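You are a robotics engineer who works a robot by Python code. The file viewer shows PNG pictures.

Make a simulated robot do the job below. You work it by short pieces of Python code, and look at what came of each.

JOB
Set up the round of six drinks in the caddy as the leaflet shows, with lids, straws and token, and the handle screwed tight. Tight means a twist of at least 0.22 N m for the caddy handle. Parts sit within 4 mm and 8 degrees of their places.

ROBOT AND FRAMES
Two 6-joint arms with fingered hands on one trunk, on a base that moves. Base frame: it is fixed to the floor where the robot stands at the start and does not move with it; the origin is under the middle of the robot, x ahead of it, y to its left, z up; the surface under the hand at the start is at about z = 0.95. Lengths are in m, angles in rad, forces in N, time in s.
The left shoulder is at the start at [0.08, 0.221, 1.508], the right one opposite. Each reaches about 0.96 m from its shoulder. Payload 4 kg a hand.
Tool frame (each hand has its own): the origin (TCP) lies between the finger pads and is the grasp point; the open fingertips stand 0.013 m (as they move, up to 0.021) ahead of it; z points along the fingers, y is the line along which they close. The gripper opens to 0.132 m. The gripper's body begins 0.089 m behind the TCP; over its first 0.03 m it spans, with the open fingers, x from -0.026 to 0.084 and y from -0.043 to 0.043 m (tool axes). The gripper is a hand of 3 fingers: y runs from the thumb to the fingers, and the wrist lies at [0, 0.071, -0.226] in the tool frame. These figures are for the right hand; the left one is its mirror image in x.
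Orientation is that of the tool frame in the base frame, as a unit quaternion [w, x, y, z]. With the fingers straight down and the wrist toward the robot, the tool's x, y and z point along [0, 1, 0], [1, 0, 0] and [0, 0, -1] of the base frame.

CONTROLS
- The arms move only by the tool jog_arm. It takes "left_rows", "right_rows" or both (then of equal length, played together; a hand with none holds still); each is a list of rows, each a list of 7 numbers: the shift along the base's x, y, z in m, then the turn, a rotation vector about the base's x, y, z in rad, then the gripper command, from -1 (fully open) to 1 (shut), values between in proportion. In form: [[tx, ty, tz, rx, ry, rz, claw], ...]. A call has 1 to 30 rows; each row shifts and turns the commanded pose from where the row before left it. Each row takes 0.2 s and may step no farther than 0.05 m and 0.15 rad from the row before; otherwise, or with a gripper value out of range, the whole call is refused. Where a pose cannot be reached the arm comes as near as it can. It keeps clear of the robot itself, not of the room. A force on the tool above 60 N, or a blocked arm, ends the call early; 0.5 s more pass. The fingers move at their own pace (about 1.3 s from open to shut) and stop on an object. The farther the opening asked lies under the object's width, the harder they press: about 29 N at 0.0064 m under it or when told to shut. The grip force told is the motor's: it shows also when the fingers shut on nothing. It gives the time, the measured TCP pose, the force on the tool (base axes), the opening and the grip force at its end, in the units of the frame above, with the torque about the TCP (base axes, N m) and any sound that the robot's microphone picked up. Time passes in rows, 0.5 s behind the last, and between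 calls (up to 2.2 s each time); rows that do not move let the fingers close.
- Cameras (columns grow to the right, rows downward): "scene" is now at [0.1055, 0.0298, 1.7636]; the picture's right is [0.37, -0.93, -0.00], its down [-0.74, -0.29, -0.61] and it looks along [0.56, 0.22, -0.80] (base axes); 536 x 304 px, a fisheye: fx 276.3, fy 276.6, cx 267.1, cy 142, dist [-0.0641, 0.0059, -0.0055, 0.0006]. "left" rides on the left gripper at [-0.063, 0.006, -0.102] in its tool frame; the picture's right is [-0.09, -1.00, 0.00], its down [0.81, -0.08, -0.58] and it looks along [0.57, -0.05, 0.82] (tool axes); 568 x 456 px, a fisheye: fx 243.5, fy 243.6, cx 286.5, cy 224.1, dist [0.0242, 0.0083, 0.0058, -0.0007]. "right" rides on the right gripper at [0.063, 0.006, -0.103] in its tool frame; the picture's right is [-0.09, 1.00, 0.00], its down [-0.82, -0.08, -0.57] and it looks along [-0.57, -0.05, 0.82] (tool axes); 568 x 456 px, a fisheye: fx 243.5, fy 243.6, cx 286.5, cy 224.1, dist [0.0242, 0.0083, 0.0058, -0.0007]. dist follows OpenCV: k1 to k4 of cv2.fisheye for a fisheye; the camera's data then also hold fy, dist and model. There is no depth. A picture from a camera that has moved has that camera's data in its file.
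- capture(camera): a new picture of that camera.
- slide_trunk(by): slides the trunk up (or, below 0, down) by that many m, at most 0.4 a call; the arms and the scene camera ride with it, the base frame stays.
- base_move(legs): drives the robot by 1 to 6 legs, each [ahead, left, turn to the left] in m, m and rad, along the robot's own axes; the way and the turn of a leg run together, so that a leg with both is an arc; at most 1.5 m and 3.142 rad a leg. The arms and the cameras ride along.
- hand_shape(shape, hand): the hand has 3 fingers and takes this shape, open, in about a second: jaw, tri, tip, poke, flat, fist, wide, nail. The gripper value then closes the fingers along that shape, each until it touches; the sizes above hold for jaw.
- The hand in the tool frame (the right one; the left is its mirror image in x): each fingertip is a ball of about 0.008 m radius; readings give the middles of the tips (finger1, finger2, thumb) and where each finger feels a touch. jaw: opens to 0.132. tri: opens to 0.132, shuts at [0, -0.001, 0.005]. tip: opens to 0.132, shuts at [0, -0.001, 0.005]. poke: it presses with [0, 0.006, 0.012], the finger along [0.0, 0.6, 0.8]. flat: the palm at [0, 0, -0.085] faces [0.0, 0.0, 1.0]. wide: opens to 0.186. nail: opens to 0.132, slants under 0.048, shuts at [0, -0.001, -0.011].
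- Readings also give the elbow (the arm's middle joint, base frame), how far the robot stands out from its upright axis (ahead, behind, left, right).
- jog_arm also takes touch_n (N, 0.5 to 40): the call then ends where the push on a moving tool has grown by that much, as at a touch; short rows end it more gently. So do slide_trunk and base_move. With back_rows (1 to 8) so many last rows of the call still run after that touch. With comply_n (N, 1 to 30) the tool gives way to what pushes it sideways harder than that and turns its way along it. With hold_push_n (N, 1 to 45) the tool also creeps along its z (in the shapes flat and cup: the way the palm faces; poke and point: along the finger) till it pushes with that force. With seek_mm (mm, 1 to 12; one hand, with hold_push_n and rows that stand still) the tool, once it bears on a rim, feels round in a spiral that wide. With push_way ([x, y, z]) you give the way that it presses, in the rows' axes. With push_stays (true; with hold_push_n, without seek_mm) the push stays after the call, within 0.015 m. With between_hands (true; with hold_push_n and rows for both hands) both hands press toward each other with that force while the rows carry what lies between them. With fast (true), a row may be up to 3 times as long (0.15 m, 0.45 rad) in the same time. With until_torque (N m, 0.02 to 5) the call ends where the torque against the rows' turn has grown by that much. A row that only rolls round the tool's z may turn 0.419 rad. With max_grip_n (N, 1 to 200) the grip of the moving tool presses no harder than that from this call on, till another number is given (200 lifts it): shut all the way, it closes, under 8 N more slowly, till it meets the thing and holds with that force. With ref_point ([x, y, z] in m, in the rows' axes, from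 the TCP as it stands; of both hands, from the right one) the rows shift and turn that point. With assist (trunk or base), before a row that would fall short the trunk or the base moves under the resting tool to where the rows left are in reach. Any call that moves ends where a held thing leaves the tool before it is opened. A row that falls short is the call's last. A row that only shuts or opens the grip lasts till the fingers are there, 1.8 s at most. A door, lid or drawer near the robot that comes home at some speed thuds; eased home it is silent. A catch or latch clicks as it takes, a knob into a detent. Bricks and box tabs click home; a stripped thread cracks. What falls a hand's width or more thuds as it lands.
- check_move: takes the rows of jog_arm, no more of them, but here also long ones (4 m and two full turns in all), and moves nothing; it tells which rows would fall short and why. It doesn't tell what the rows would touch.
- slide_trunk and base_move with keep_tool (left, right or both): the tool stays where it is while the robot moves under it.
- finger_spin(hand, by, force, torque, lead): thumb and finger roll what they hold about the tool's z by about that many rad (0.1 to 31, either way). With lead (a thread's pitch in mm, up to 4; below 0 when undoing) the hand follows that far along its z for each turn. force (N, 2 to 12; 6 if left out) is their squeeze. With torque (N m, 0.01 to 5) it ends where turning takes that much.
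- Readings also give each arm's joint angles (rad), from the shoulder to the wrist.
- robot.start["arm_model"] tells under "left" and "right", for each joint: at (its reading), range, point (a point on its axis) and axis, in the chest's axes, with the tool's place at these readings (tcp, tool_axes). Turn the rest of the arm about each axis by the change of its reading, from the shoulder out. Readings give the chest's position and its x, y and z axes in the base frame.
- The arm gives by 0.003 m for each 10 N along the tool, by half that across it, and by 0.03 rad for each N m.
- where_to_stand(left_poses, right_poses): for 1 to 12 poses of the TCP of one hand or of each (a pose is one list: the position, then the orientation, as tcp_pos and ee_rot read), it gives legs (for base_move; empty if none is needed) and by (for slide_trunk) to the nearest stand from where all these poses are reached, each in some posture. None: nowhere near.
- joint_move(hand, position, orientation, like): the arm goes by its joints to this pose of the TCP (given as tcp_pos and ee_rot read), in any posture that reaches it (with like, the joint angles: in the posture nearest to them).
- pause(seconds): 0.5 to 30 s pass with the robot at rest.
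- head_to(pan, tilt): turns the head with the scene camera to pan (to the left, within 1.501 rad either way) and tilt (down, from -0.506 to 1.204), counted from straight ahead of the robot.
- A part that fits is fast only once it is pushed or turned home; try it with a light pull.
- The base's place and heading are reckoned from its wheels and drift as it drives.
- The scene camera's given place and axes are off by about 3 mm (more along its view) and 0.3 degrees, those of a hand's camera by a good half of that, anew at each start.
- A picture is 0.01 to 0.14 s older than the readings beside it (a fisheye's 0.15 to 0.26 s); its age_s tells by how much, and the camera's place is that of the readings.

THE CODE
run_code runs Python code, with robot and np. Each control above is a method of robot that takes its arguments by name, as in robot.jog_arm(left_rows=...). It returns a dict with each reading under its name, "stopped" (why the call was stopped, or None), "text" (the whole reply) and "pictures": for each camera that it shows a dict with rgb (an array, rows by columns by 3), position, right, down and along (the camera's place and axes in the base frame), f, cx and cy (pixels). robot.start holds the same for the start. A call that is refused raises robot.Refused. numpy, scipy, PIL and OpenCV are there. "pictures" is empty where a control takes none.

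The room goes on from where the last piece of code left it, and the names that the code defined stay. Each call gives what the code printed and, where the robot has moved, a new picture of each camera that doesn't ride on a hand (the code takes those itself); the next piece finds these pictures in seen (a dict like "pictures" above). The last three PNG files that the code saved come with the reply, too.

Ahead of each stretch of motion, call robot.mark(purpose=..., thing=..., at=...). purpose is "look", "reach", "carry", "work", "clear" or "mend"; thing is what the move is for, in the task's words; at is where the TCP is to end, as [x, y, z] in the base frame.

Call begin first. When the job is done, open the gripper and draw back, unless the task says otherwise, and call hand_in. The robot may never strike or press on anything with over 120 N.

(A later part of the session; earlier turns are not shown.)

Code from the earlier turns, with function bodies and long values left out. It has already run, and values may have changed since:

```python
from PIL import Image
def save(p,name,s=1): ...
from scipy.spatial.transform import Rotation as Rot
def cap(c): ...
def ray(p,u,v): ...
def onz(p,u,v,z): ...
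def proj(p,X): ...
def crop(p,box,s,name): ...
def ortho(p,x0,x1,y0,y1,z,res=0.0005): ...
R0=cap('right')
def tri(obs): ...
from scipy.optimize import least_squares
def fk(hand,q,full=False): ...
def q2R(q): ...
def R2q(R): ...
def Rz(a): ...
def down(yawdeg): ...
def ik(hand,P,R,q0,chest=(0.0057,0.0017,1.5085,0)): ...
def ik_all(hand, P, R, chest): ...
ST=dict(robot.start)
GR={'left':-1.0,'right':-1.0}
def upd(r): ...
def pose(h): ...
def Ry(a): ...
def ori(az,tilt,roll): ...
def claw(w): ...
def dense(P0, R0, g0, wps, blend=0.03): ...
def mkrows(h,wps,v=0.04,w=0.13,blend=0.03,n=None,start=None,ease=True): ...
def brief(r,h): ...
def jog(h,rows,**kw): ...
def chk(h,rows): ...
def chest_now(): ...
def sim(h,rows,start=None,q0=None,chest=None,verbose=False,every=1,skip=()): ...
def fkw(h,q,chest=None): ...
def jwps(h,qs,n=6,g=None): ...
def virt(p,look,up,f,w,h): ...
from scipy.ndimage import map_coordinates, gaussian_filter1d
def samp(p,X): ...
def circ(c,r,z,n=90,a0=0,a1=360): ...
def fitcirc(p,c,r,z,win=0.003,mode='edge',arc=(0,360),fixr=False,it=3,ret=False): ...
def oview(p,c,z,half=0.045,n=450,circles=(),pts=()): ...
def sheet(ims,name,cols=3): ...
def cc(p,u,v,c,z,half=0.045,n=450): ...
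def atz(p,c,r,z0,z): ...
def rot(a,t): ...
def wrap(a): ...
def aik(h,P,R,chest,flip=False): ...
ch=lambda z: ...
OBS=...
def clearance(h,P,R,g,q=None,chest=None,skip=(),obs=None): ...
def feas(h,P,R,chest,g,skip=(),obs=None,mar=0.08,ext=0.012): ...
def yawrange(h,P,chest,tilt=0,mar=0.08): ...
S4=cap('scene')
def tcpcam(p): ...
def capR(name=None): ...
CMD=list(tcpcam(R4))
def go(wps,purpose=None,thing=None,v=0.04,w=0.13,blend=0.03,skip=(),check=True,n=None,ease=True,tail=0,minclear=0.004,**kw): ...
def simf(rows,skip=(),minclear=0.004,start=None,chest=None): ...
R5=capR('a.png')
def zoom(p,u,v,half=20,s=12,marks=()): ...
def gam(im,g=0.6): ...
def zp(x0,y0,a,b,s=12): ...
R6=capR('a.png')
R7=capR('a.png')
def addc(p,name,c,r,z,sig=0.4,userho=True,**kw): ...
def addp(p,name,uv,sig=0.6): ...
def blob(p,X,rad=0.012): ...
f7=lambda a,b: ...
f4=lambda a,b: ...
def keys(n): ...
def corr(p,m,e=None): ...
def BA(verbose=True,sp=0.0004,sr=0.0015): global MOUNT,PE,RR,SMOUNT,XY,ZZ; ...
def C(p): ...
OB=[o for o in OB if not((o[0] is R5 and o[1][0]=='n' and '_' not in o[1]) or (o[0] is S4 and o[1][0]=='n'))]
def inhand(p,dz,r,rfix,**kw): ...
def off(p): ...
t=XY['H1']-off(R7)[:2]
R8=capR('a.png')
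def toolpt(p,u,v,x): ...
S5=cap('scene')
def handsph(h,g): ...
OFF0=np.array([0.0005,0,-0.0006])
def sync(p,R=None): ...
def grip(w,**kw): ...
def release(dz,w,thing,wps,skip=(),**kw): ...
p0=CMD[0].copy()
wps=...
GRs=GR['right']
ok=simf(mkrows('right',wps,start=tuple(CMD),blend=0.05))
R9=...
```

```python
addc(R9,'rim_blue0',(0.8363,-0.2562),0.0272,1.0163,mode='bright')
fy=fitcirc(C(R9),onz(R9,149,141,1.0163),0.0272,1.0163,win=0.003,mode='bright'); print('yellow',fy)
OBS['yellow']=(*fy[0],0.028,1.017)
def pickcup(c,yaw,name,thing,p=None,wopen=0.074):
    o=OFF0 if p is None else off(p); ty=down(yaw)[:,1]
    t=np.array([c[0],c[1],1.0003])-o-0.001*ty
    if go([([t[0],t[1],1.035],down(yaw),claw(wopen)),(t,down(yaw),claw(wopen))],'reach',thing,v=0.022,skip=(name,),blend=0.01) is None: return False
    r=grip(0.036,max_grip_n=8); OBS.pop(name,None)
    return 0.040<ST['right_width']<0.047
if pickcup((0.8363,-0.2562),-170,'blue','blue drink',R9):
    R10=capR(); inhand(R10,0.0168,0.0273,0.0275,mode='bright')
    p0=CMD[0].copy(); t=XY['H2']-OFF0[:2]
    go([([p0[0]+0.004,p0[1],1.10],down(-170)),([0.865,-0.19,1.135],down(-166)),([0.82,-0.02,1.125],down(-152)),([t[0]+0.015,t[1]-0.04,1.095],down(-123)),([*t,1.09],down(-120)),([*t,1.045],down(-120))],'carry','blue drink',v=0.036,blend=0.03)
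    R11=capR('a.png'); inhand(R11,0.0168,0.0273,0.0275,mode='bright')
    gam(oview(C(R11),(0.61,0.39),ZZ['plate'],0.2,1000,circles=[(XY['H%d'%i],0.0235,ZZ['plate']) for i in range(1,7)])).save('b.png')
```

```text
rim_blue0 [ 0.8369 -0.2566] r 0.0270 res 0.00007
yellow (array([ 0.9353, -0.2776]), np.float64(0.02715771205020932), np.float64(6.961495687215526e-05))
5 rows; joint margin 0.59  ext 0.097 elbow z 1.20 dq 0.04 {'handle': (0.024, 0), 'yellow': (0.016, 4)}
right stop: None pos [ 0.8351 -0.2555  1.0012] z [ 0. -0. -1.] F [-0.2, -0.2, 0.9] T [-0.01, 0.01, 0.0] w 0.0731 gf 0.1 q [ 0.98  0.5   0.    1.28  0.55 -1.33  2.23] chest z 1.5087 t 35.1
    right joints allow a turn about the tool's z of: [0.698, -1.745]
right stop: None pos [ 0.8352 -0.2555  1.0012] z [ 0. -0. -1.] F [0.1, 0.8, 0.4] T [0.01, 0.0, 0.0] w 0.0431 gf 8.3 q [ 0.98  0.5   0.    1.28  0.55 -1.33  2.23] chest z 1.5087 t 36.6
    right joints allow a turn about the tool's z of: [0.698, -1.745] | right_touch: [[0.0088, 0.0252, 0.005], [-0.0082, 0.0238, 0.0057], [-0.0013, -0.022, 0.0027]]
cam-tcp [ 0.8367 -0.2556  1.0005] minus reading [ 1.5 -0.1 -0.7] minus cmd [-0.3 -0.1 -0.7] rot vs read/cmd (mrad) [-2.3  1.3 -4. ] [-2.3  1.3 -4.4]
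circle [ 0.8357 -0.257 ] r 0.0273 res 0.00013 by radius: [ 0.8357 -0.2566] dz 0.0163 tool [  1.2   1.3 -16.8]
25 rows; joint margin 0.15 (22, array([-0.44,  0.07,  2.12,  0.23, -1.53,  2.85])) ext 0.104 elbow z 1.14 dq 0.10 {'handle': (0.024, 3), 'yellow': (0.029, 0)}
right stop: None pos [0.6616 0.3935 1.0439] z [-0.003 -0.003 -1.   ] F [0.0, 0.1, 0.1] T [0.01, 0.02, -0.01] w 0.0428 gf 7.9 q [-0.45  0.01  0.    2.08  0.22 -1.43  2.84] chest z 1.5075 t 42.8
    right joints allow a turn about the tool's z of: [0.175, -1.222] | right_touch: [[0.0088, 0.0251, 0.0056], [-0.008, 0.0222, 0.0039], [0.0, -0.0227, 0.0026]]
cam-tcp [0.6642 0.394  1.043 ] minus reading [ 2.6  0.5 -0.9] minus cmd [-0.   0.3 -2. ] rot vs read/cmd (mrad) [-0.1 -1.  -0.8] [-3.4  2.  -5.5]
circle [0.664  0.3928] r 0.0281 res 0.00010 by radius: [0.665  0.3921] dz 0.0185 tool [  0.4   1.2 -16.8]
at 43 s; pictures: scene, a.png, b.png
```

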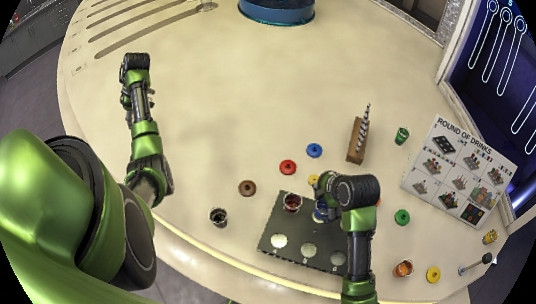

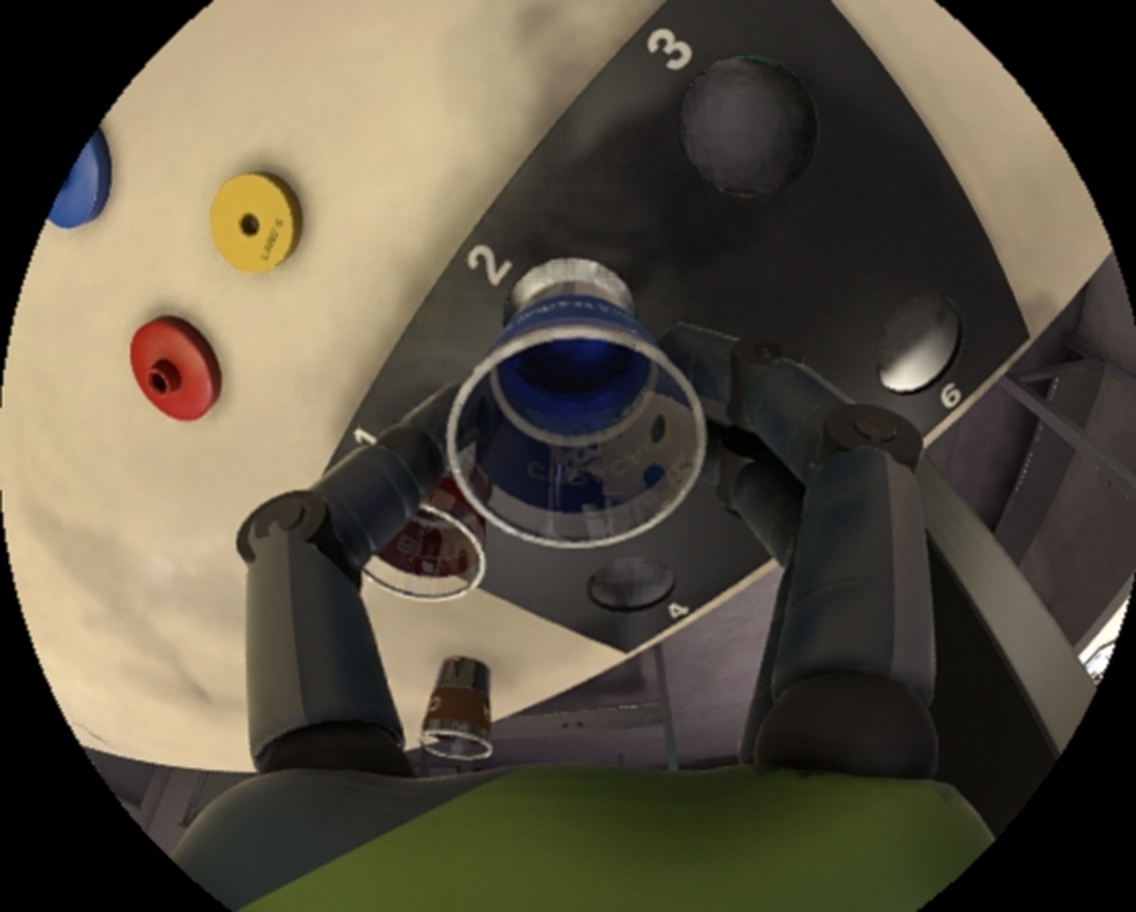

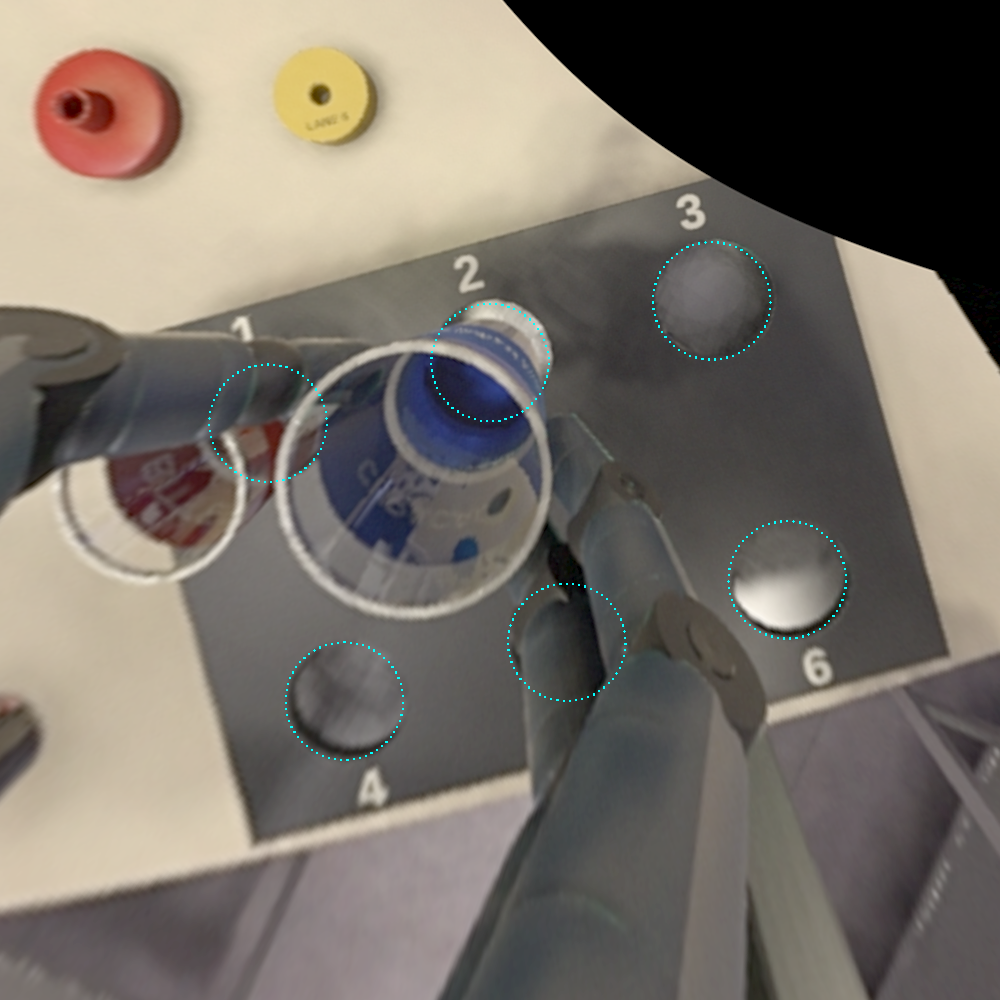

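```python
def addq(p,name,c,r,z,sig=0.4,userho=True,quiet=False,**kw):
    q=C(p); f=fitcirc(q,c,r,z,**kw); uv=proj(q,[*f[0],z]); OB.append((p,name,uv,f[1]/(q['position'][2]-z) if userho else None,sig))
    if not quiet: print(name,f[0].round(4),'r %.4f res %.5f'%(f[1],f[2]),'d',((f[0]-np.array(c[:2]))*1e3).round(1))
    return f
def addn(p,ns):
    q=C(p)
    for n in ns:
        X=blob(q,[*XY[n],ZZ['plate']]); X=blob(q,X); addp(p,n,proj(q,X),0.4); print(n,((X[:2]-XY[n])*1e3).round(1),end=' ')
    print()
zp_=ZZ['plate']
addn(R11,['n2','n3','n4','n6']); addn(R8,['n1','n2'])
addq(R11,'H3',XY['H3'],0.0235,zp_,win=0.002); addq(R11,'H2',XY['H2'],0.0235,zp_,win=0.0025,arc=(-110,30),fixr=True,userho=False,sig=0.6)
addq(R11,'H4',XY['H4'],0.0235,zp_,win=0.0015,fixr=True,userho=False,sig=0.6); addq(R8,'H2',XY['H2'],0.0235,zp_,win=0.002)
addq(R8,'noz_red',XY['Lred'],0.0077,ZZ['noz'],win=0.0012,mode='bright')
BA()
f=fitcirc(C(R11),XY['H1'],0.0272,1.023,win=0.004,mode='bright',arc=(60,290)); print('red in H1',f,[atz(C(R11),f[0],f[1],1.023,z) for z in (1.020,1.022,1.024)])
inhand(R11,0.0168,0.0273,0.0275,mode='bright'); print(XY['H2'])
```

```text
n2 [ 1.2 -0. ] n3 [ 2.2 -0.1] n4 [-4.5 -2.2] n6 [-3.5 -1.8] 
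n1 [-0.2  1. ] n2 [0.8 1.1] 
H3 [0.6906 0.3042] r 0.0236 res 0.00019 d [ 1.1 -0.9]
H2 [0.6664 0.3928] r 0.0235 res 0.00010 d [ 1.6 -1. ]
H4 [0.5303 0.4512] r 0.0235 res 0.00030 d [ 0.9 -0.9]
H2 [0.6648 0.3946] r 0.0238 res 0.00016 d [0.1 0.9]
noz_red [0.7708 0.582 ] r 0.0077 res 0.00005 d [-0.8  0.6]
   pic 0 n2 [-0.3 -0.6] 0
   pic 0 n3 [-0.4 -0.8] 0
   pic 0 n4 [0.7 0.9] 0
   pic 0 n6 [-0.4  0.7] 0
   pic 6 n4 [-1.  -0.3] 0
   pic 6 n6 [-0.2 -1.7] 0
   pic 6 H2 [0.1 1.5] 0
cost 43.7 n 65 mount [ 1.   0.3  0.3 -1.5  0.8 -1.5] +- [1.  0.9 1.  1.8 1.7 1.9] scene [ 3.1 -1.4 -1.5 -1.6  7.1 -4.7]
{'plate': np.float64(0.9822), 'rim': np.float64(1.0164), 'noz': np.float64(0.9683), 'lid': np.float64(0.9551)} {'hole': np.float64(0.0235), 'rim': np.float64(0.0271), 'noz': np.float64(0.0077)}
{'H2': [0.6645, 0.3935], 'H3': [0.6893, 0.305], 'H6': [0.5778, 0.2747], 'H1': [0.6401, 0.4823], 'H4': [0.5296, 0.4515], 'H5': [0.5526, 0.3628], 'rim_red0': [0.7482, 0.0318], 'rim_orange': [0.6422, 0.0683], 'Lyellow': [0.6945, -0.0706], 'Lred': [0.7707, 0.5811], 'Lbrown': [0.6222, 0.6432], 'Lgreen': [0.8288, 0.1379], 'Lorange': [0.8328, 0.2689], 'Lblue': [0.889, 0.542], 'Ltoken': [0.7804, 0.4768], 'rim_blue0': [0.8357, -0.256]}
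pic err max [0.5 0.2 1.2 1.9 1.9 0.6]
red in H1 (array([0.638 , 0.4842]), np.float64(0.025042568496264957), np.float64(0.000501141299794056)) [(array([0.6362, 0.4873]), np.float64(0.025658295985109193)), (array([0.6374, 0.4852]), np.float64(0.025247810992546353)), (array([0.6387, 0.4831]), np.float64(0.024837325999983517))]
circle [0.6633 0.3925] r 0.0277 res 0.00012 by radius: [0.6637 0.3923] dz 0.0174 tool [ -0.    1.8 -16.8]
[0.6645 0.3935]
at 43 s; pictures: none, as the robot has not moved
```

```python
OB=[o for o in OB if not(o[1] in('n4','n6'))]
R12=capR()
for p in (R11,R12):
    print(fitcirc(C(p) if p is R11 else corr(p,MOUNT,PE[id(R11)]),XY['H3'],0.0235,zp_,win=0.002))
BA()
q=C(R11); f=fitcirc(q,(0.642,0.483),0.0272,1.026,win=0.002,mode='bright',arc=(90,270)); print(f,[atz(q,f[0],f[1],1.026,z) for z in (1.022,1.024,1.026)])
sheet([oview(q,XY['H1'],1.025,0.045,500,circles=[(XY['H1'],0.0272,1.025)]),gam(zoom(q,290,180,50,5,marks=np.r_[proj(q,circ(XY['H2'],0.0235,zp_,50)),proj(q,circ(tcpcam(R11)[0],0.021,tcpcam(R11)[0][2]-0.0503,50))]))],'a.png')
```

```text
cam-tcp [0.6642 0.394  1.043 ] minus reading [ 2.6  0.5 -0.9] minus cmd [-0.   0.3 -2. ] rot vs read/cmd (mrad) [-0.1 -1.  -0.8] [-3.4  2.  -5.5]
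(array([0.6894, 0.305 ]), np.float64(0.02343092219490907), np.float64(0.00019879791502596875))
(array([0.6893, 0.305 ]), np.float64(0.023444509221619957), np.float64(0.00020086352401763735))
   pic 0 n3 [-0.3 -0.7] 0
   pic 6 H2 [-0.1  1. ] 0
cost 23.4 n 59 mount [ 0.8  0.4  0.4 -0.8  2.7  0.4] +- [1.  0.9 1.  1.8 1.8 1.9] scene [ 3.  -1.1 -2.5 -1.2  7.4 -3.9]
{'plate': np.float64(0.9818), 'rim': np.float64(1.0163), 'noz': np.float64(0.9675), 'lid': np.float64(0.955)} {'hole': np.float64(0.0236), 'rim': np.float64(0.0271), 'noz': np.float64(0.0077)}
{'H2': [0.6645, 0.3932], 'H3': [0.6892, 0.3042], 'H6': [0.5775, 0.2742], 'H1': [0.6402, 0.4822], 'H4': [0.5288, 0.4516], 'H5': [0.5524, 0.3626], 'rim_red0': [0.7481, 0.0317], 'rim_orange': [0.642, 0.0683], 'Lyellow': [0.6939, -0.071], 'Lred': [0.7711, 0.5811], 'Lbrown': [0.6224, 0.6431], 'Lgreen': [0.8285, 0.1373], 'Lorange': [0.8326, 0.2683], 'Lblue': [0.8892, 0.5417], 'Ltoken': [0.7805, 0.4765], 'rim_blue0': [0.8356, -0.256]}
pic err max [0.5 0.4 0.4 1.2 0.7 0.8]
(array([0.6408, 0.4839]), np.float64(0.02709150889360511), np.float64(5.3030340590960734e-05)) [(array([0.6383, 0.4881]), np.float64(0.02799566351468874)), (array([0.6396, 0.486 ]), np.float64(0.027543586204146923)), (array([0.6408, 0.4839]), np.float64(0.02709150889360511))]
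at 43 s; pictures: a.png
```

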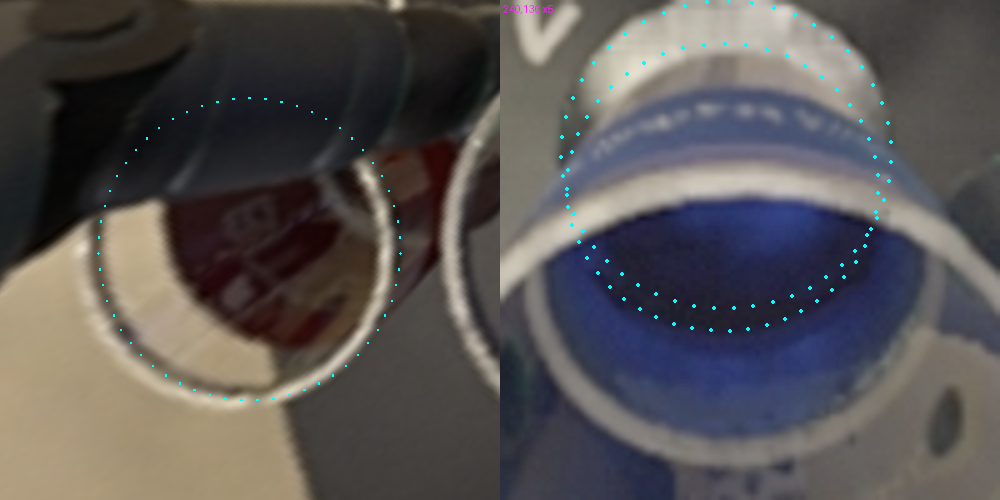

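```python
def lowercup(p,hole,thing,zend=1.004):
    o=off(p); t=np.array(hole)-o[:2]; R=CMD[1].copy(); z0=CMD[0][2]
    P0=CMD[0].copy(); zs=[z for z in (1.040,1.035,1.030,1.025,1.020,1.016,1.013,1.011,1.009,1.007,1.005,1.003) if z<z0+o[2]-0.002]
    rows=[]; prev=P0
    for z in zs:
        P=np.r_[t,z-o[2]]; rows.append([*map(float,P-prev),0,0,0,GR['right']]); prev=P
    robot.mark(purpose='carry',thing=thing,at=[float(t[0]),float(t[1]),1.009])
    r=jog('right',rows,touch_n=3.0); CMD[0]=prev
    p2=capR()
    if r['stopped']: sync(p2,R)
    return p2
R13=lowercup(R11,XY['H2'],'blue drink'); save(R13,'a.png',2)
inhand(R13,0.0168,0.0273,0.0275,mode='bright')
```

```text
right stop: stopped in row 10 (right hand): the force on the tool changed by as much as was asked; the commanded pose now lies on the row's line, as far along as the tool got pos [0.664  0.3923 1.013 ] z [-0.001 -0.002 -1.   ] F [0.2, 1.7, -1.4] T [0.06, 0.0, -0.04] w 0.042 gf 8.0 q [-0.44 -0.02  0.    2.02  0.23 -1.34  2.81] chest z 1.5081 t 45.3
    right joints allow a turn about the tool's z of: [0.175, -1.222] | stopped in row 10 (right hand): the force on the tool changed by as much as was asked; the commanded pose now lies on the row's line, as far along as the tool got | right_touch: [[0.009, 0.0236, 0.0037], [-0.0078, 0.0231, 0.0048], [0.0001, -0.0227, 0.0028]]
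cam-tcp [0.6638 0.3927 1.0122] minus reading [-0.2  0.4 -0.8] minus cmd [-0.7 -0.2  7.1] rot vs read/cmd (mrad) [0.7 1.4 1.4] [-1.2  2.  -3.3]
circle [0.6638 0.3906] r 0.0285 res 0.00034 by radius: [0.6655 0.3894] dz 0.0197 tool [  1.1   1.9 -16.8]
at 45 s; pictures: scene, a.png
```

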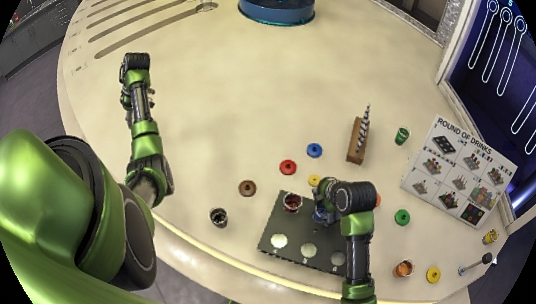

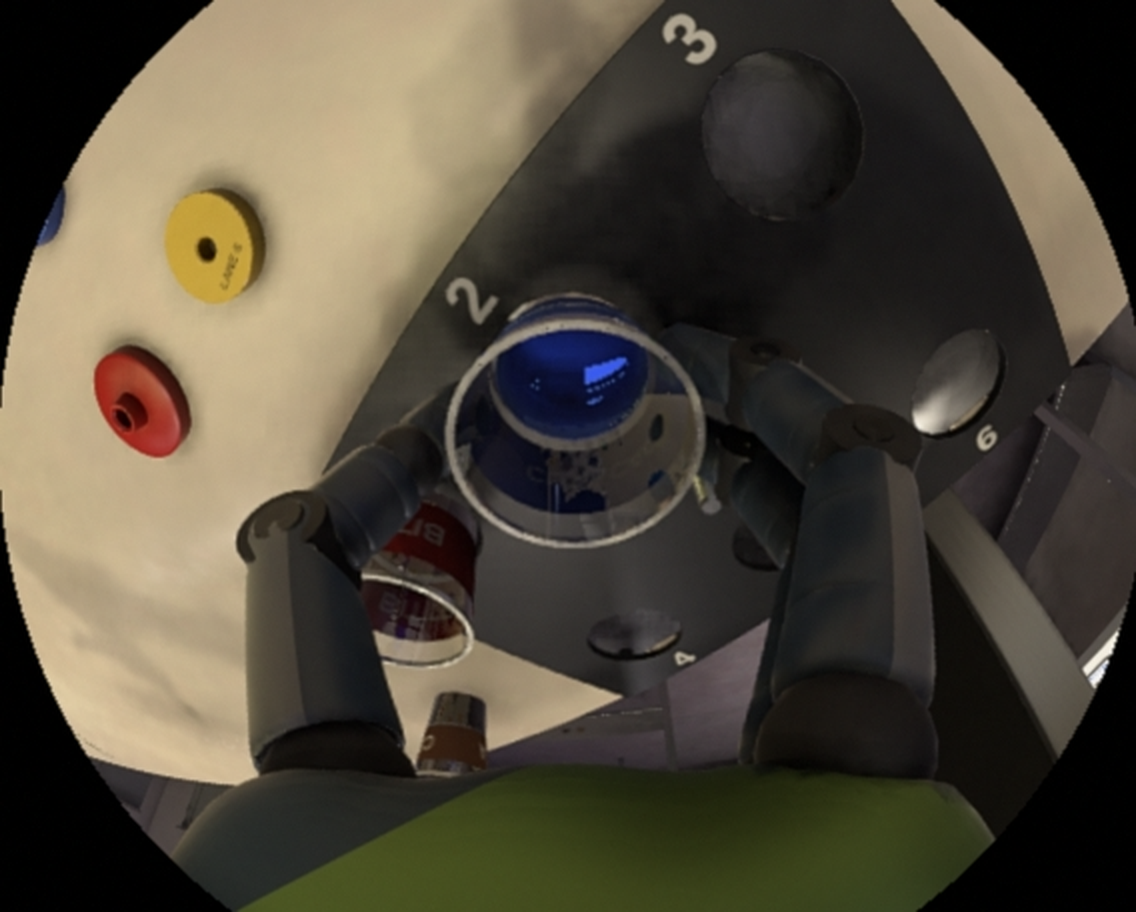

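```python
def fit3d(q,c,r,z,win=0.003,mode='bright',arc=(0,360),it=3,show=True):
    x=np.array([c[0],c[1],z,0,0.]); a=np.radians(np.linspace(arc[0],arc[1],120,endpoint=False))
    for k in range(it):
        Rm=Rot.from_rotvec([x[3],x[4],0]).as_matrix(); w=win*(1 if k==0 else 0.6); rs=np.linspace(r-w,r+w,61)
        X=np.stack([np.outer(np.cos(a),rs),np.outer(np.sin(a),rs),np.zeros((len(a),61))],-1)@Rm.T+x[:3]; I=samp(q,X)
        if mode=='bright': g=gaussian_filter1d(I.min(-1),2,axis=1); g=g-np.linspace(g[:,0],g[:,-1],61).T
        elif mode=='chroma': J=I/(I.sum(-1,keepdims=True)+30); g=np.linalg.norm(np.gradient(gaussian_filter1d(J,2,axis=1),axis=1),axis=-1)
        else: g=np.linalg.norm(np.gradient(gaussian_filter1d(I,2,axis=1),axis=1),axis=-1)
        E=X[np.arange(len(a)),g[:,2:-2].argmax(1)+2]; D=E-q['position']
        def f(x):
            n=Rot.from_rotvec([x[3],x[4],0]).as_matrix()[:,2]; Q=q['position']+D*(((x[:3]-q['position'])@n)/(D@n))[:,None]
            return np.linalg.norm(Q-x[:3],axis=1)-r
        x=least_squares(f,x,loss='cauchy',f_scale=0.0002,x_scale=[1e-3]*3+[0.02]*2).x
    n=Rot.from_rotvec([x[3],x[4],0]).as_matrix()[:,2]
    if show: print('centre',x[:3].round(4),'normal lean deg',np.degrees(n[:2]).round(1),'res %.5f'%np.median(np.abs(f(x))))
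    return x[:3],n
for p in (R6,R7,R8,R10,R11,R13):
    P,R=tcpcam(p); c,n=fit3d(C(p),P,0.0272,P[2]+0.017); print('    tool',(R.T@(c-P)*1e3).round(1),np.degrees(R.T@n)[:2].round(1),'bottom',(c-0.0663*n).round(4))
print(fitcirc(C(R13),XY['H3'],0.0235,zp_,win=0.002),XY['H3'])
fit3d(C(R13),(0.641,0.483),0.0272,1.026,win=0.002,arc=(100,300))
sheet([gam(zoom(p,290,200,80,5)) for p in (R11,R13)],'a.png')
gam(Image.fromarray(virt(R13,[0.641,0.483,0.995],[0,0,1],1500,700,800))).save('b.png')
```

```text
centre [0.7482 0.032  1.0183] normal lean deg [-0.5  0.8] res 0.00011
    tool [  0.4   1.6 -18. ] [-1.   0.1] bottom [0.7488 0.0311 0.952 ]
centre [0.64   0.4881 1.0676] normal lean deg [-0.6 -0.9] res 0.00010
    tool [  0.4   1.9 -18.1] [-0.7  0.8] bottom [0.6408 0.4891 1.0013]
centre [0.6402 0.4826 1.0274] normal lean deg [-0.8  0.2] res 0.00011
    tool [  0.5   1.5 -19.2] [-1.  -0.2] bottom [0.6412 0.4824 0.9611]
centre [ 0.8351 -0.2572  1.018 ] normal lean deg [-0.2  0.9] res 0.00012
    tool [  1.3   1.9 -17.5] [-0.8  0.2] bottom [ 0.8353 -0.2583  0.9517]
centre [0.6643 0.3917 1.0619] normal lean deg [ 0.2 -0.9] res 0.00007
    tool [  1.2   2.1 -18.9] [0.6 0.9] bottom [0.664  0.3927 0.9956]
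centre [0.6653 0.3895 1.0308] normal lean deg [ 2.5 -2.9] res 0.00011
    tool [  2.9   2.  -18.6] [3.5 1.4] bottom [0.6625 0.3929 0.9646]
(array([0.6875, 0.3051]), np.float64(0.02358614262581733), np.float64(0.00010889513316221684)) [0.6892 0.3042]
centre [0.6398 0.4831 1.0271] normal lean deg [-0.2  0.5] res 0.00006
at 45 s; pictures: a.png, b.png
```

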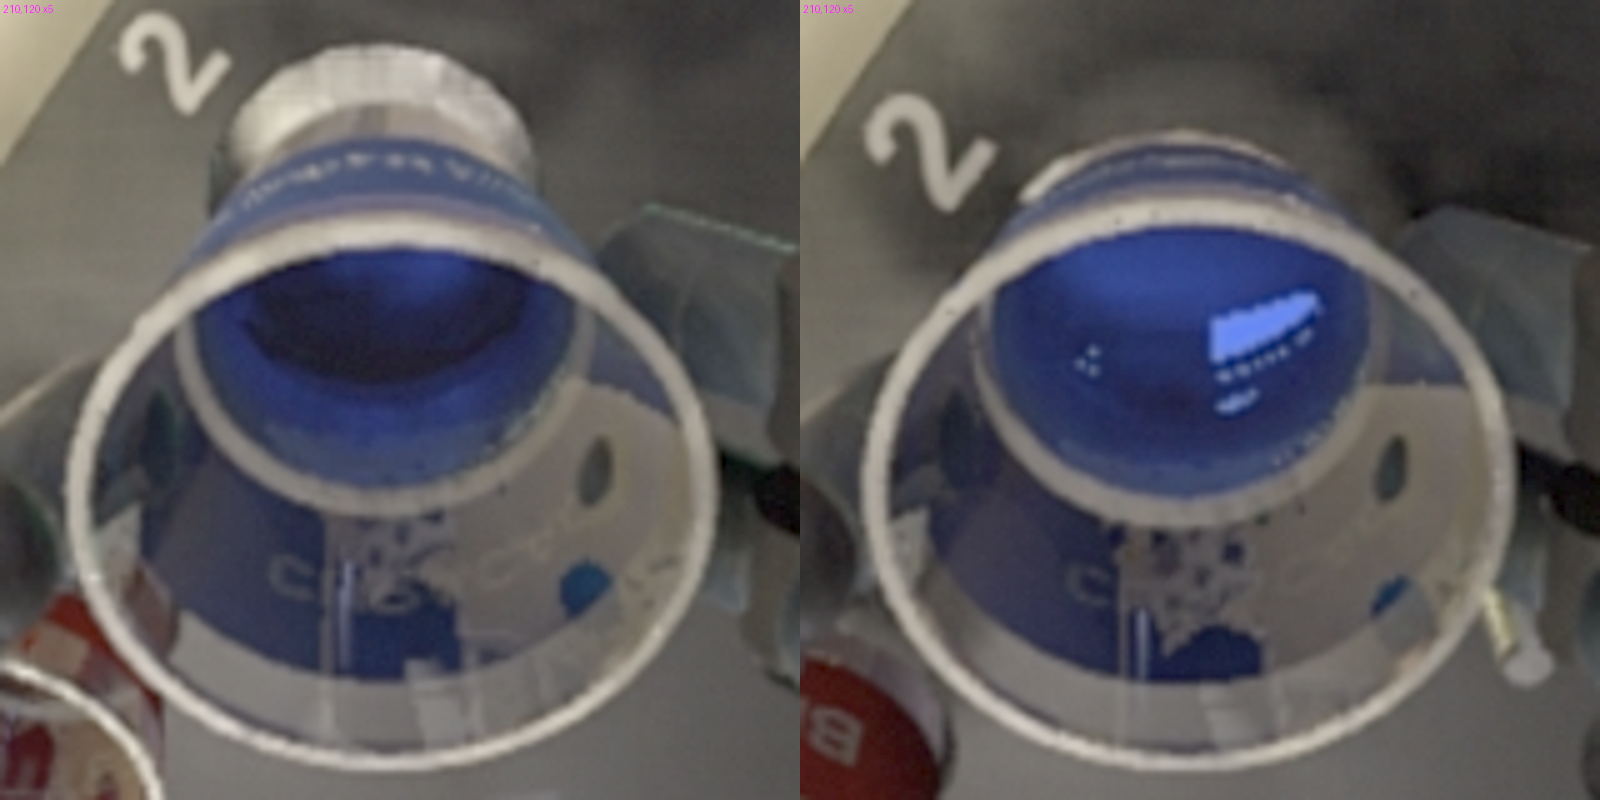

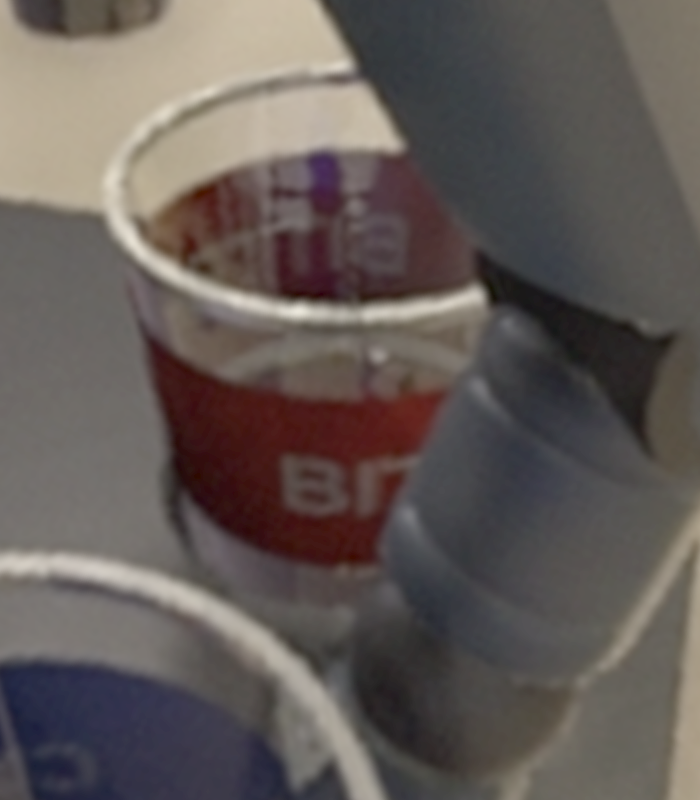

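```python
R=down(-120); p0=CMD[0].copy()
robot.mark(purpose='carry',thing='blue drink',at=[0.6628,0.3957,1.008])
g=GR['right']
rows=[[-0.0012,0.003,-0.0005,0,0,0,g]]+[[0,0,-0.0015,0,0,0,g]]*5
r=jog('right',rows,touch_n=3.5)
R14=capR('a.png'); sync(R14,R)
fit3d(C(R14),tcpcam(R14)[0],0.0272,1.027); print(fitcirc(C(R14),XY['H3'],0.0235,zp_,win=0.003),XY['H3']); fit3d(C(R14),(0.641,0.483),0.0272,1.026,win=0.002,arc=(100,300))
```

```text
right stop: stopped in row 6 (right hand): the force on the tool changed by as much as was asked; the commanded pose now lies on the row's line, as far along as the tool got pos [0.6635 0.3964 1.0083] z [-0.003 -0.003 -1.   ] F [-0.2, 0.1, 0.2] T [-0.01, 0.01, 0.0] w 0.0422 gf 7.9 q [-0.45 -0.02  0.    2.    0.22 -1.33  2.82] chest z 1.5081 t 47.1
    right joints allow a turn about the tool's z of: [0.175, -1.222] | stopped in row 6 (right hand): the force on the tool changed by as much as was asked; the commanded pose now lies on the row's line, as far along as the tool got | right_touch: [[0.0092, 0.0242, 0.0037], [-0.0085, 0.0237, 0.0053], [-0.0007, -0.0234, 0.0033]]
cam-tcp [0.6633 0.3951 1.0082] minus reading [-0.2 -1.3 -0.1] minus cmd [ 0.1  2.4 -4.6] rot vs read/cmd (mrad) [-0.8 -0.6 -0.9] [-4.2  2.3 -3.1]
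centre [0.6634 0.3931 1.0272] normal lean deg [-0.8 -0.1] res 0.00007
(array([0.6875, 0.3044]), np.float64(0.023678521327094387), np.float64(0.00011960734009803034)) [0.6892 0.3042]
centre [0.7368 0.3734 1.1105] normal lean deg [-11.2  19.1] res 0.00190
at 47 s; pictures: scene, a.png
```

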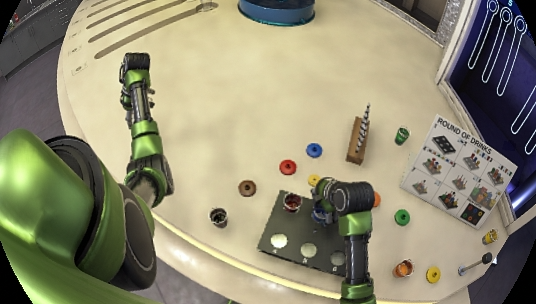

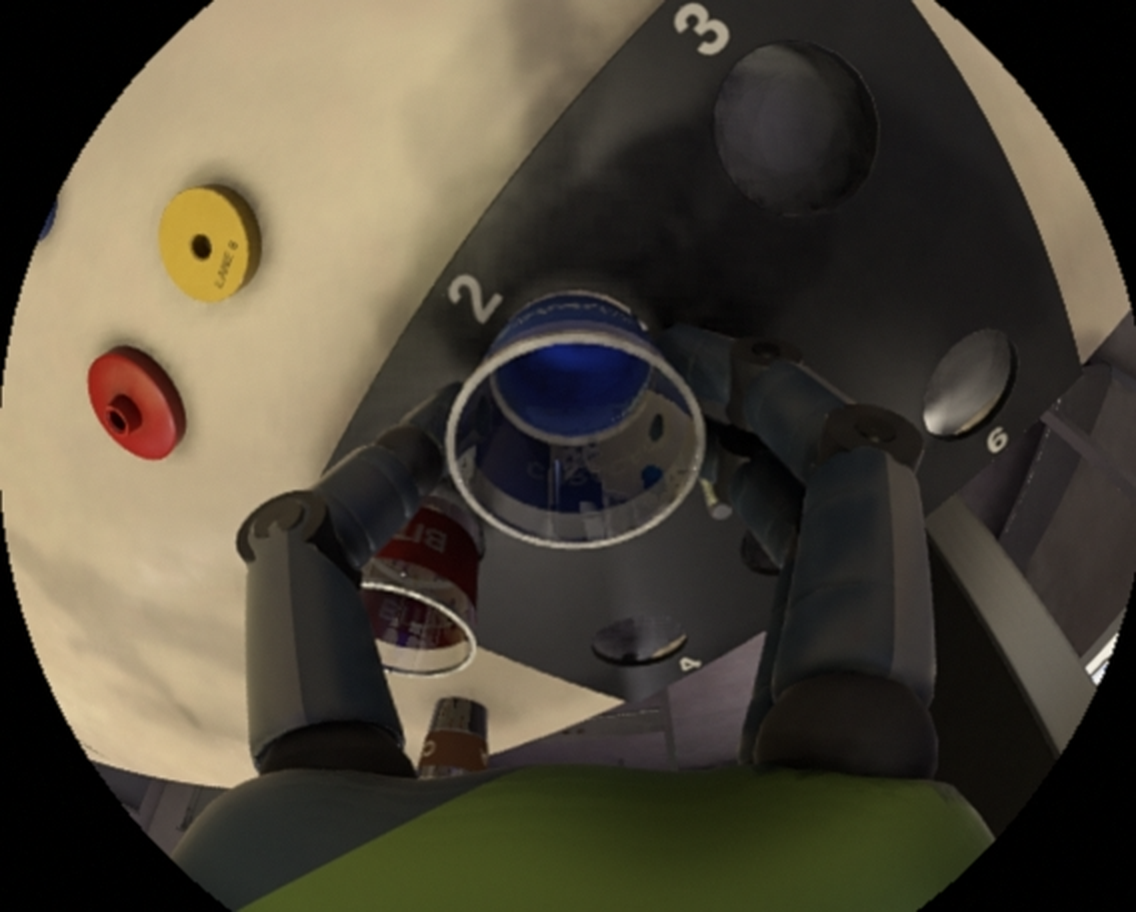

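```python
OBS['blue']=(*XY['H2'],0.028,1.028); OBS['red']=(*XY['H1'],0.028,1.028)
def leave(w,thing,wps,nxt,dz=0.0005,v=0.045,blend=0.05,**kw):
    GRs=GR['right']; GR['right']=claw(w); ok=simf(mkrows('right',wps,start=tuple(CMD),blend=blend,v=v),minclear=0.002,**kw); GR['right']=GRs
    if not ok: print('NOT RUN'); return False
    release(dz,w,thing,wps)
    return go(wps,'reach',nxt,v=v,blend=blend,check=False) is not None
p0=CMD[0].copy(); cy=(0.9353,-0.2776)
wps=[([p0[0],p0[1],1.08],down(-119),claw(0.068)),([0.84,-0.03,1.15],down(-158),claw(0.074)),([0.925,-0.27,1.14],down(-187),claw(0.076)),([*cy,1.05],down(-190),None)]
if leave(0.068,'blue drink',wps,'yellow drink'):
    R15=capR('a.png'); fy=addq(R15,'rim_yellow0',cy,0.0272,1.0165,win=0.004,mode='bright'); fit3d(C(R15),fy[0],0.0272,1.0165)
```

```text
21 rows; joint margin 0.18  ext 0.046 elbow z 1.13 dq 0.17 {'yellow': (0.025, 20), 'red': (0.029, 0), 'blue': (0.006, 0)}
right stop: None pos [0.6631 0.3968 1.0082] z [-0.003 -0.003 -1.   ] F [-1.0, 0.1, -0.2] T [-0.01, 0.0, 0.03] w 0.0666 gf 0.0 q [-0.45 -0.02  0.    2.    0.22 -1.32  2.82] chest z 1.5081 t 48.5
    right joints allow a turn about the tool's z of: [0.175, -1.222]
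right stop: None pos [ 0.9335 -0.2767  1.0502] z [-0.002 -0.007 -1.   ] F [0.6, 0.2, -1.7] T [-0.01, -0.02, 0.02] w 0.0748 gf 0.1 q [ 0.87  0.75  0.    0.98  0.31 -1.1   2.64] chest z 1.5083 t 53.8
    right joints allow a turn about the tool's z of: [0.175, -0.873]
cam-tcp [ 0.9342 -0.276   1.0483] minus reading [ 0.7  0.7 -1.9] minus cmd [-1.1  1.6 -1.7] rot vs read/cmd (mrad) [ 2.7 -1.8 -0.9] [-4.2  0.2 -0.6]
rim_yellow0 [ 0.9314 -0.2773] r 0.0271 res 0.00009 d [-3.9  0.3]
centre [ 0.9315 -0.2769  1.0156] normal lean deg [-0.3 -0.2] res 0.00008
at 54 s; pictures: scene, a.png
```

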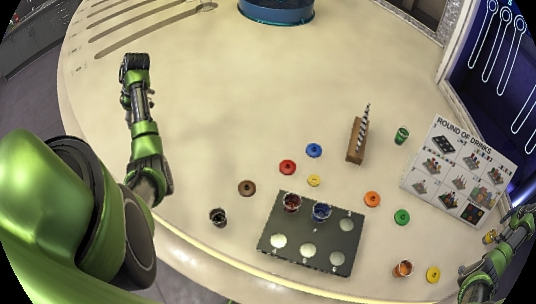

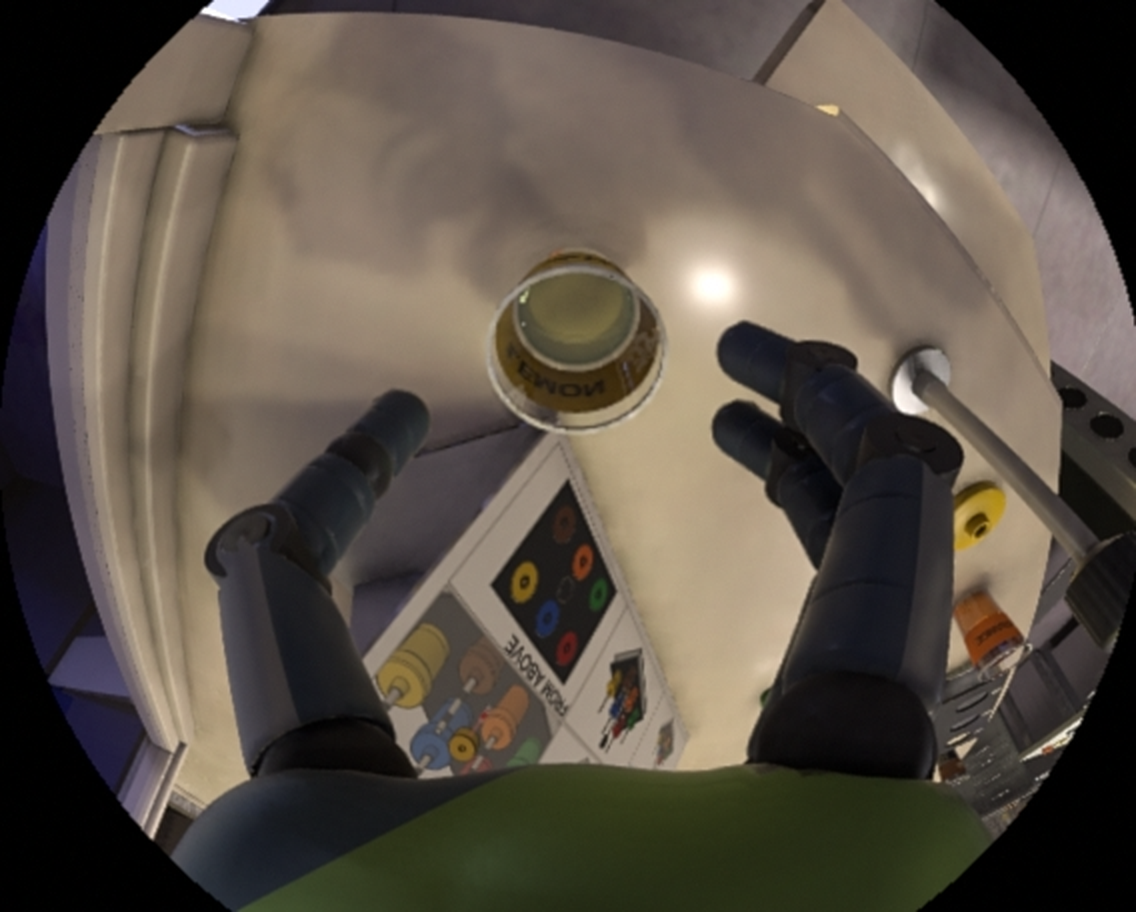

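```python
def pickcup(c,yaw,name,thing,p=None,wopen=0.074):
    o=OFF0 if p is None else off(p); R=down(yaw)
    t=np.array([c[0],c[1],1.0003])-o-R@[0.0004,0.0016,0]
    if go([([t[0],t[1],1.035],R,claw(wopen)),(t,R,claw(wopen))],'reach',thing,v=0.022,skip=(name,),blend=0.01) is None: return False
    r=grip(0.036,max_grip_n=8); OBS.pop(name,None)
    return 0.040<ST['right_width']<0.047
def cuppose(p,dz=0.018):
    P,R=tcpcam(p); c,n=fit3d(C(p),P,0.0272,P[2]+dz); print('    in tool',(R.T@(c-P)*1e3).round(1),np.degrees(R.T@n)[:2].round(1)); return c,n
if pickcup(fy[0],-190,'yellow','yellow drink',R15):
    R16=capR(); cuppose(R16)
    p0=CMD[0].copy(); t=XY['H3']-OFF0[:2]-(down(-124)@[0.0004,0.0018,0])[:2]
    go([([p0[0]-0.004,p0[1],1.09],down(-188)),([0.875,-0.17,1.13],down(-172)),([0.80,0.02,1.11],down(-150)),([t[0]+0.012,t[1]-0.03,1.09],down(-126)),([*t,1.08],down(-124)),([*t,1.045],down(-124))],'carry','yellow drink',v=0.036,blend=0.03)
    R17=capR('a.png'); c,n=cuppose(R17)
    print(fitcirc(C(R17),XY['H3'],0.0235,zp_,win=0.003,arc=(-130,20),fixr=True),XY['H3']); print(blob(C(R17),blob(C(R17),[*XY['n3'],zp_])),XY['n3'])
    gam(oview(C(R17),(0.64,0.33),ZZ['plate'],0.14,1000,circles=[(XY['H%d'%i],0.0235,ZZ['plate']) for i in range(1,7)])).save('b.png')
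```

```text
4 rows; joint margin 0.37  ext 0.030 elbow z 1.26 dq 0.06 {}
right stop: None pos [ 0.9329 -0.2769  1.0026] z [-0.002 -0.007 -1.   ] F [0.6, -1.2, 0.1] T [-0.02, 0.0, 0.0] w 0.0733 gf 0.0 q [ 0.87  0.76  0.    0.83  0.34 -0.96  2.59] chest z 1.5083 t 55.0
    right joints allow a turn about the tool's z of: [0.175, -0.698]
right stop: None pos [ 0.9328 -0.2769  1.0024] z [-0.002 -0.007 -1.   ] F [0.4, 0.7, 0.3] T [-0.01, 0.01, 0.01] w 0.0438 gf 8.2 q [ 0.87  0.76  0.    0.83  0.34 -0.96  2.59] chest z 1.5083 t 56.4
    right joints allow a turn about the tool's z of: [0.175, -0.698] | right_touch: [[0.0104, 0.0243, 0.0044], [-0.0104, 0.0234, 0.0044], [0.002, -0.023, 0.0031]]
cam-tcp [ 0.9346 -0.2778  1.0009] minus reading [ 1.8 -0.9 -1.5] minus cmd [ 0.4  0.9 -1.1] rot vs read/cmd (mrad) [ 1.8 -0.4 -0.3] [-5.1  1.6  0.1]
centre [ 0.9327 -0.2792  1.0176] normal lean deg [-0.6  0.3] res 0.00010
    in tool [  1.8   1.6 -16.7] [0.1 0.7]
23 rows; joint margin 0.28  ext 0.037 elbow z 1.13 dq 0.17 {}
right stop: None pos [0.689  0.3082 1.0439] z [-0.004 -0.001 -1.   ] F [-0.2, -0.9, -0.7] T [0.03, 0.03, -0.01] w 0.0424 gf 7.8 q [-0.21 -0.06  0.    2.15  0.33 -1.47  2.7 ] chest z 1.5076 t 62.1
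    right joints allow a turn about the tool's z of: [0.175, -1.047] | right_touch: [[0.0102, 0.0251, 0.0045], [-0.0107, 0.0233, 0.005], [0.001, -0.0218, 0.0028]]
cam-tcp [0.6907 0.3079 1.0436] minus reading [ 1.7 -0.3 -0.3] minus cmd [ 1.3  2.  -1.4] rot vs read/cmd (mrad) [ 1.7 -3.2 -2.9] [ 0.9  1.2 -4.2]
centre [0.6928 0.3032 1.065 ] normal lean deg [  0.5 -12. ] res 0.00035
    in tool [  4.4   2.6 -21.4] [7.  9.7]
(array([0.6899, 0.3036]), 0.0235, np.float64(0.00011652189999186192)) [0.6892 0.3042]
[0.7247 0.3132 0.9822] [0.7239 0.3131]
at 62 s; pictures: scene, a.png, b.png
```

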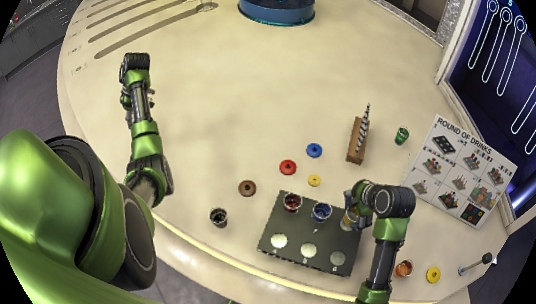

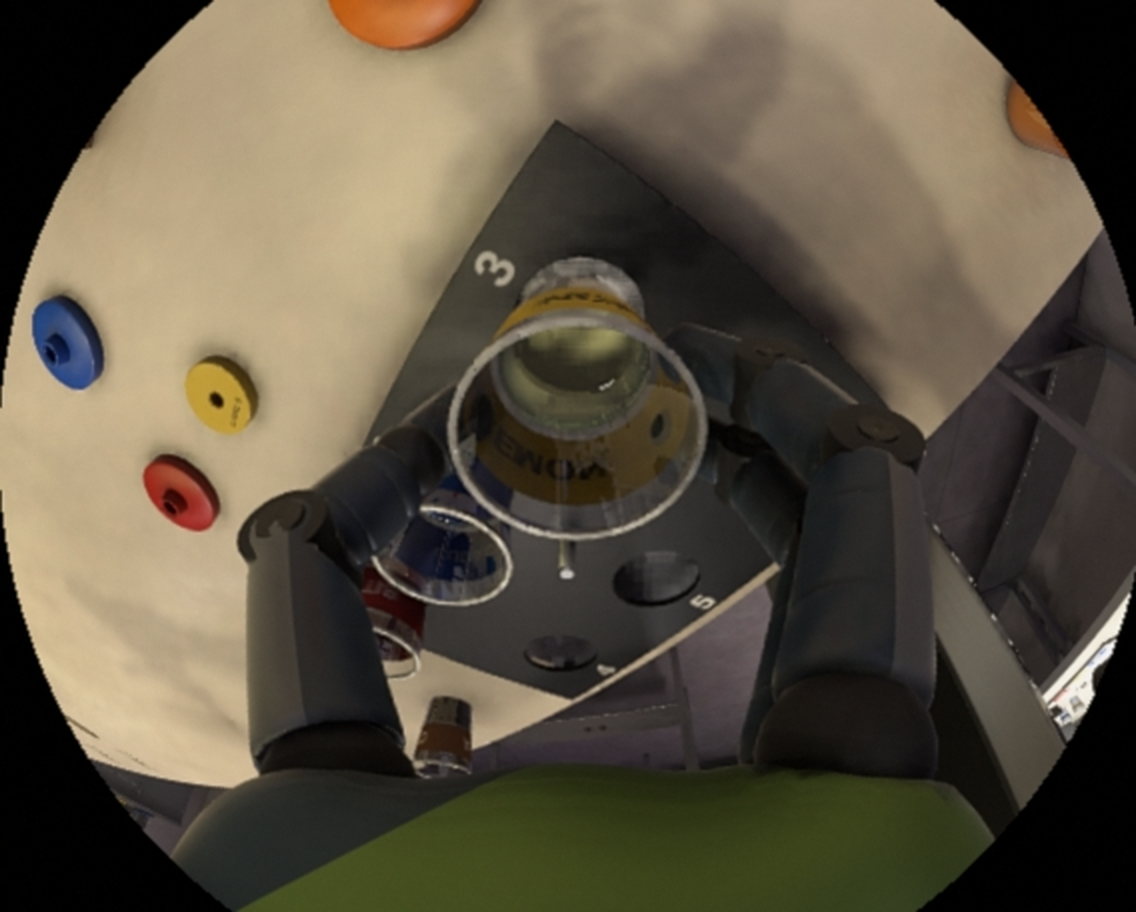

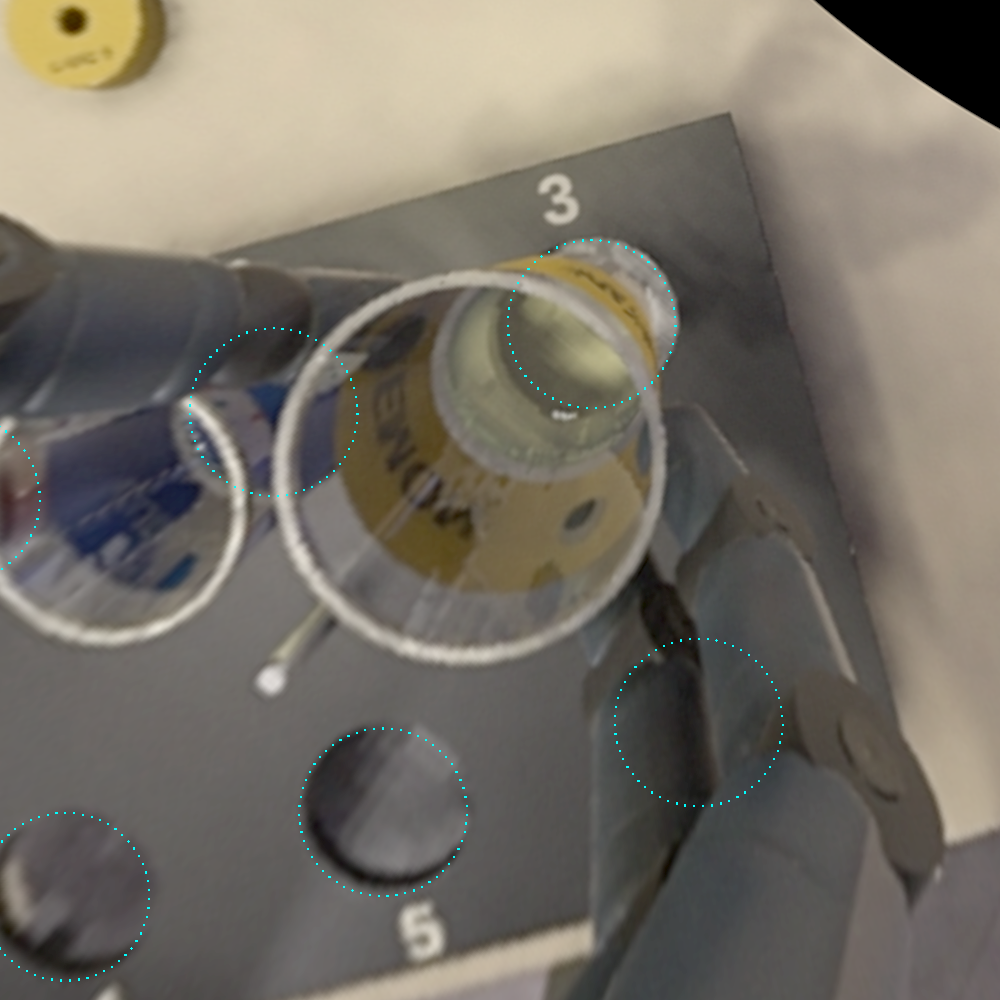

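```python
def cuppose(p,dz=0.018):
    P,R=tcpcam(p); q=C(p); best=None
    for dx in (-0.002,0.001,0.004):
        f=fitcirc(q,P+R@[dx,0.0016,0],0.0273,P[2]+dz,win=0.003,mode='bright',it=4)
        if best is None or f[2]<best[2]: best=f
    c,n=fit3d(q,best[0],0.0272,P[2]+dz,win=0.002); print('    in tool',(R.T@(c-P)*1e3).round(1),np.degrees(R.T@n)[:2].round(1),'at plate level when seated',(c-0.045*n)[:2].round(4)); return c,n
c,n=cuppose(R17)
q=C(R17); Rm=Rot.align_vectors([n],[[0,0,1]])[0].as_matrix()
mk=np.concatenate([proj(q,circ((0,0),r_,z_,50)@Rm.T+c) for r_,z_ in((0.0272,0),(0.021,-0.0663),(0.0232,-0.043))])
gam(zoom(q,290,200,80,6,marks=mk)).save('a.png')
```

```text
centre [0.6924 0.3036 1.0615] normal lean deg [-0.  -1.5] res 0.00009
    in tool [  3.8   2.5 -17.9] [0.7 1.3] at plate level when seated [0.6925 0.3049]
at 62 s; pictures: a.png
```

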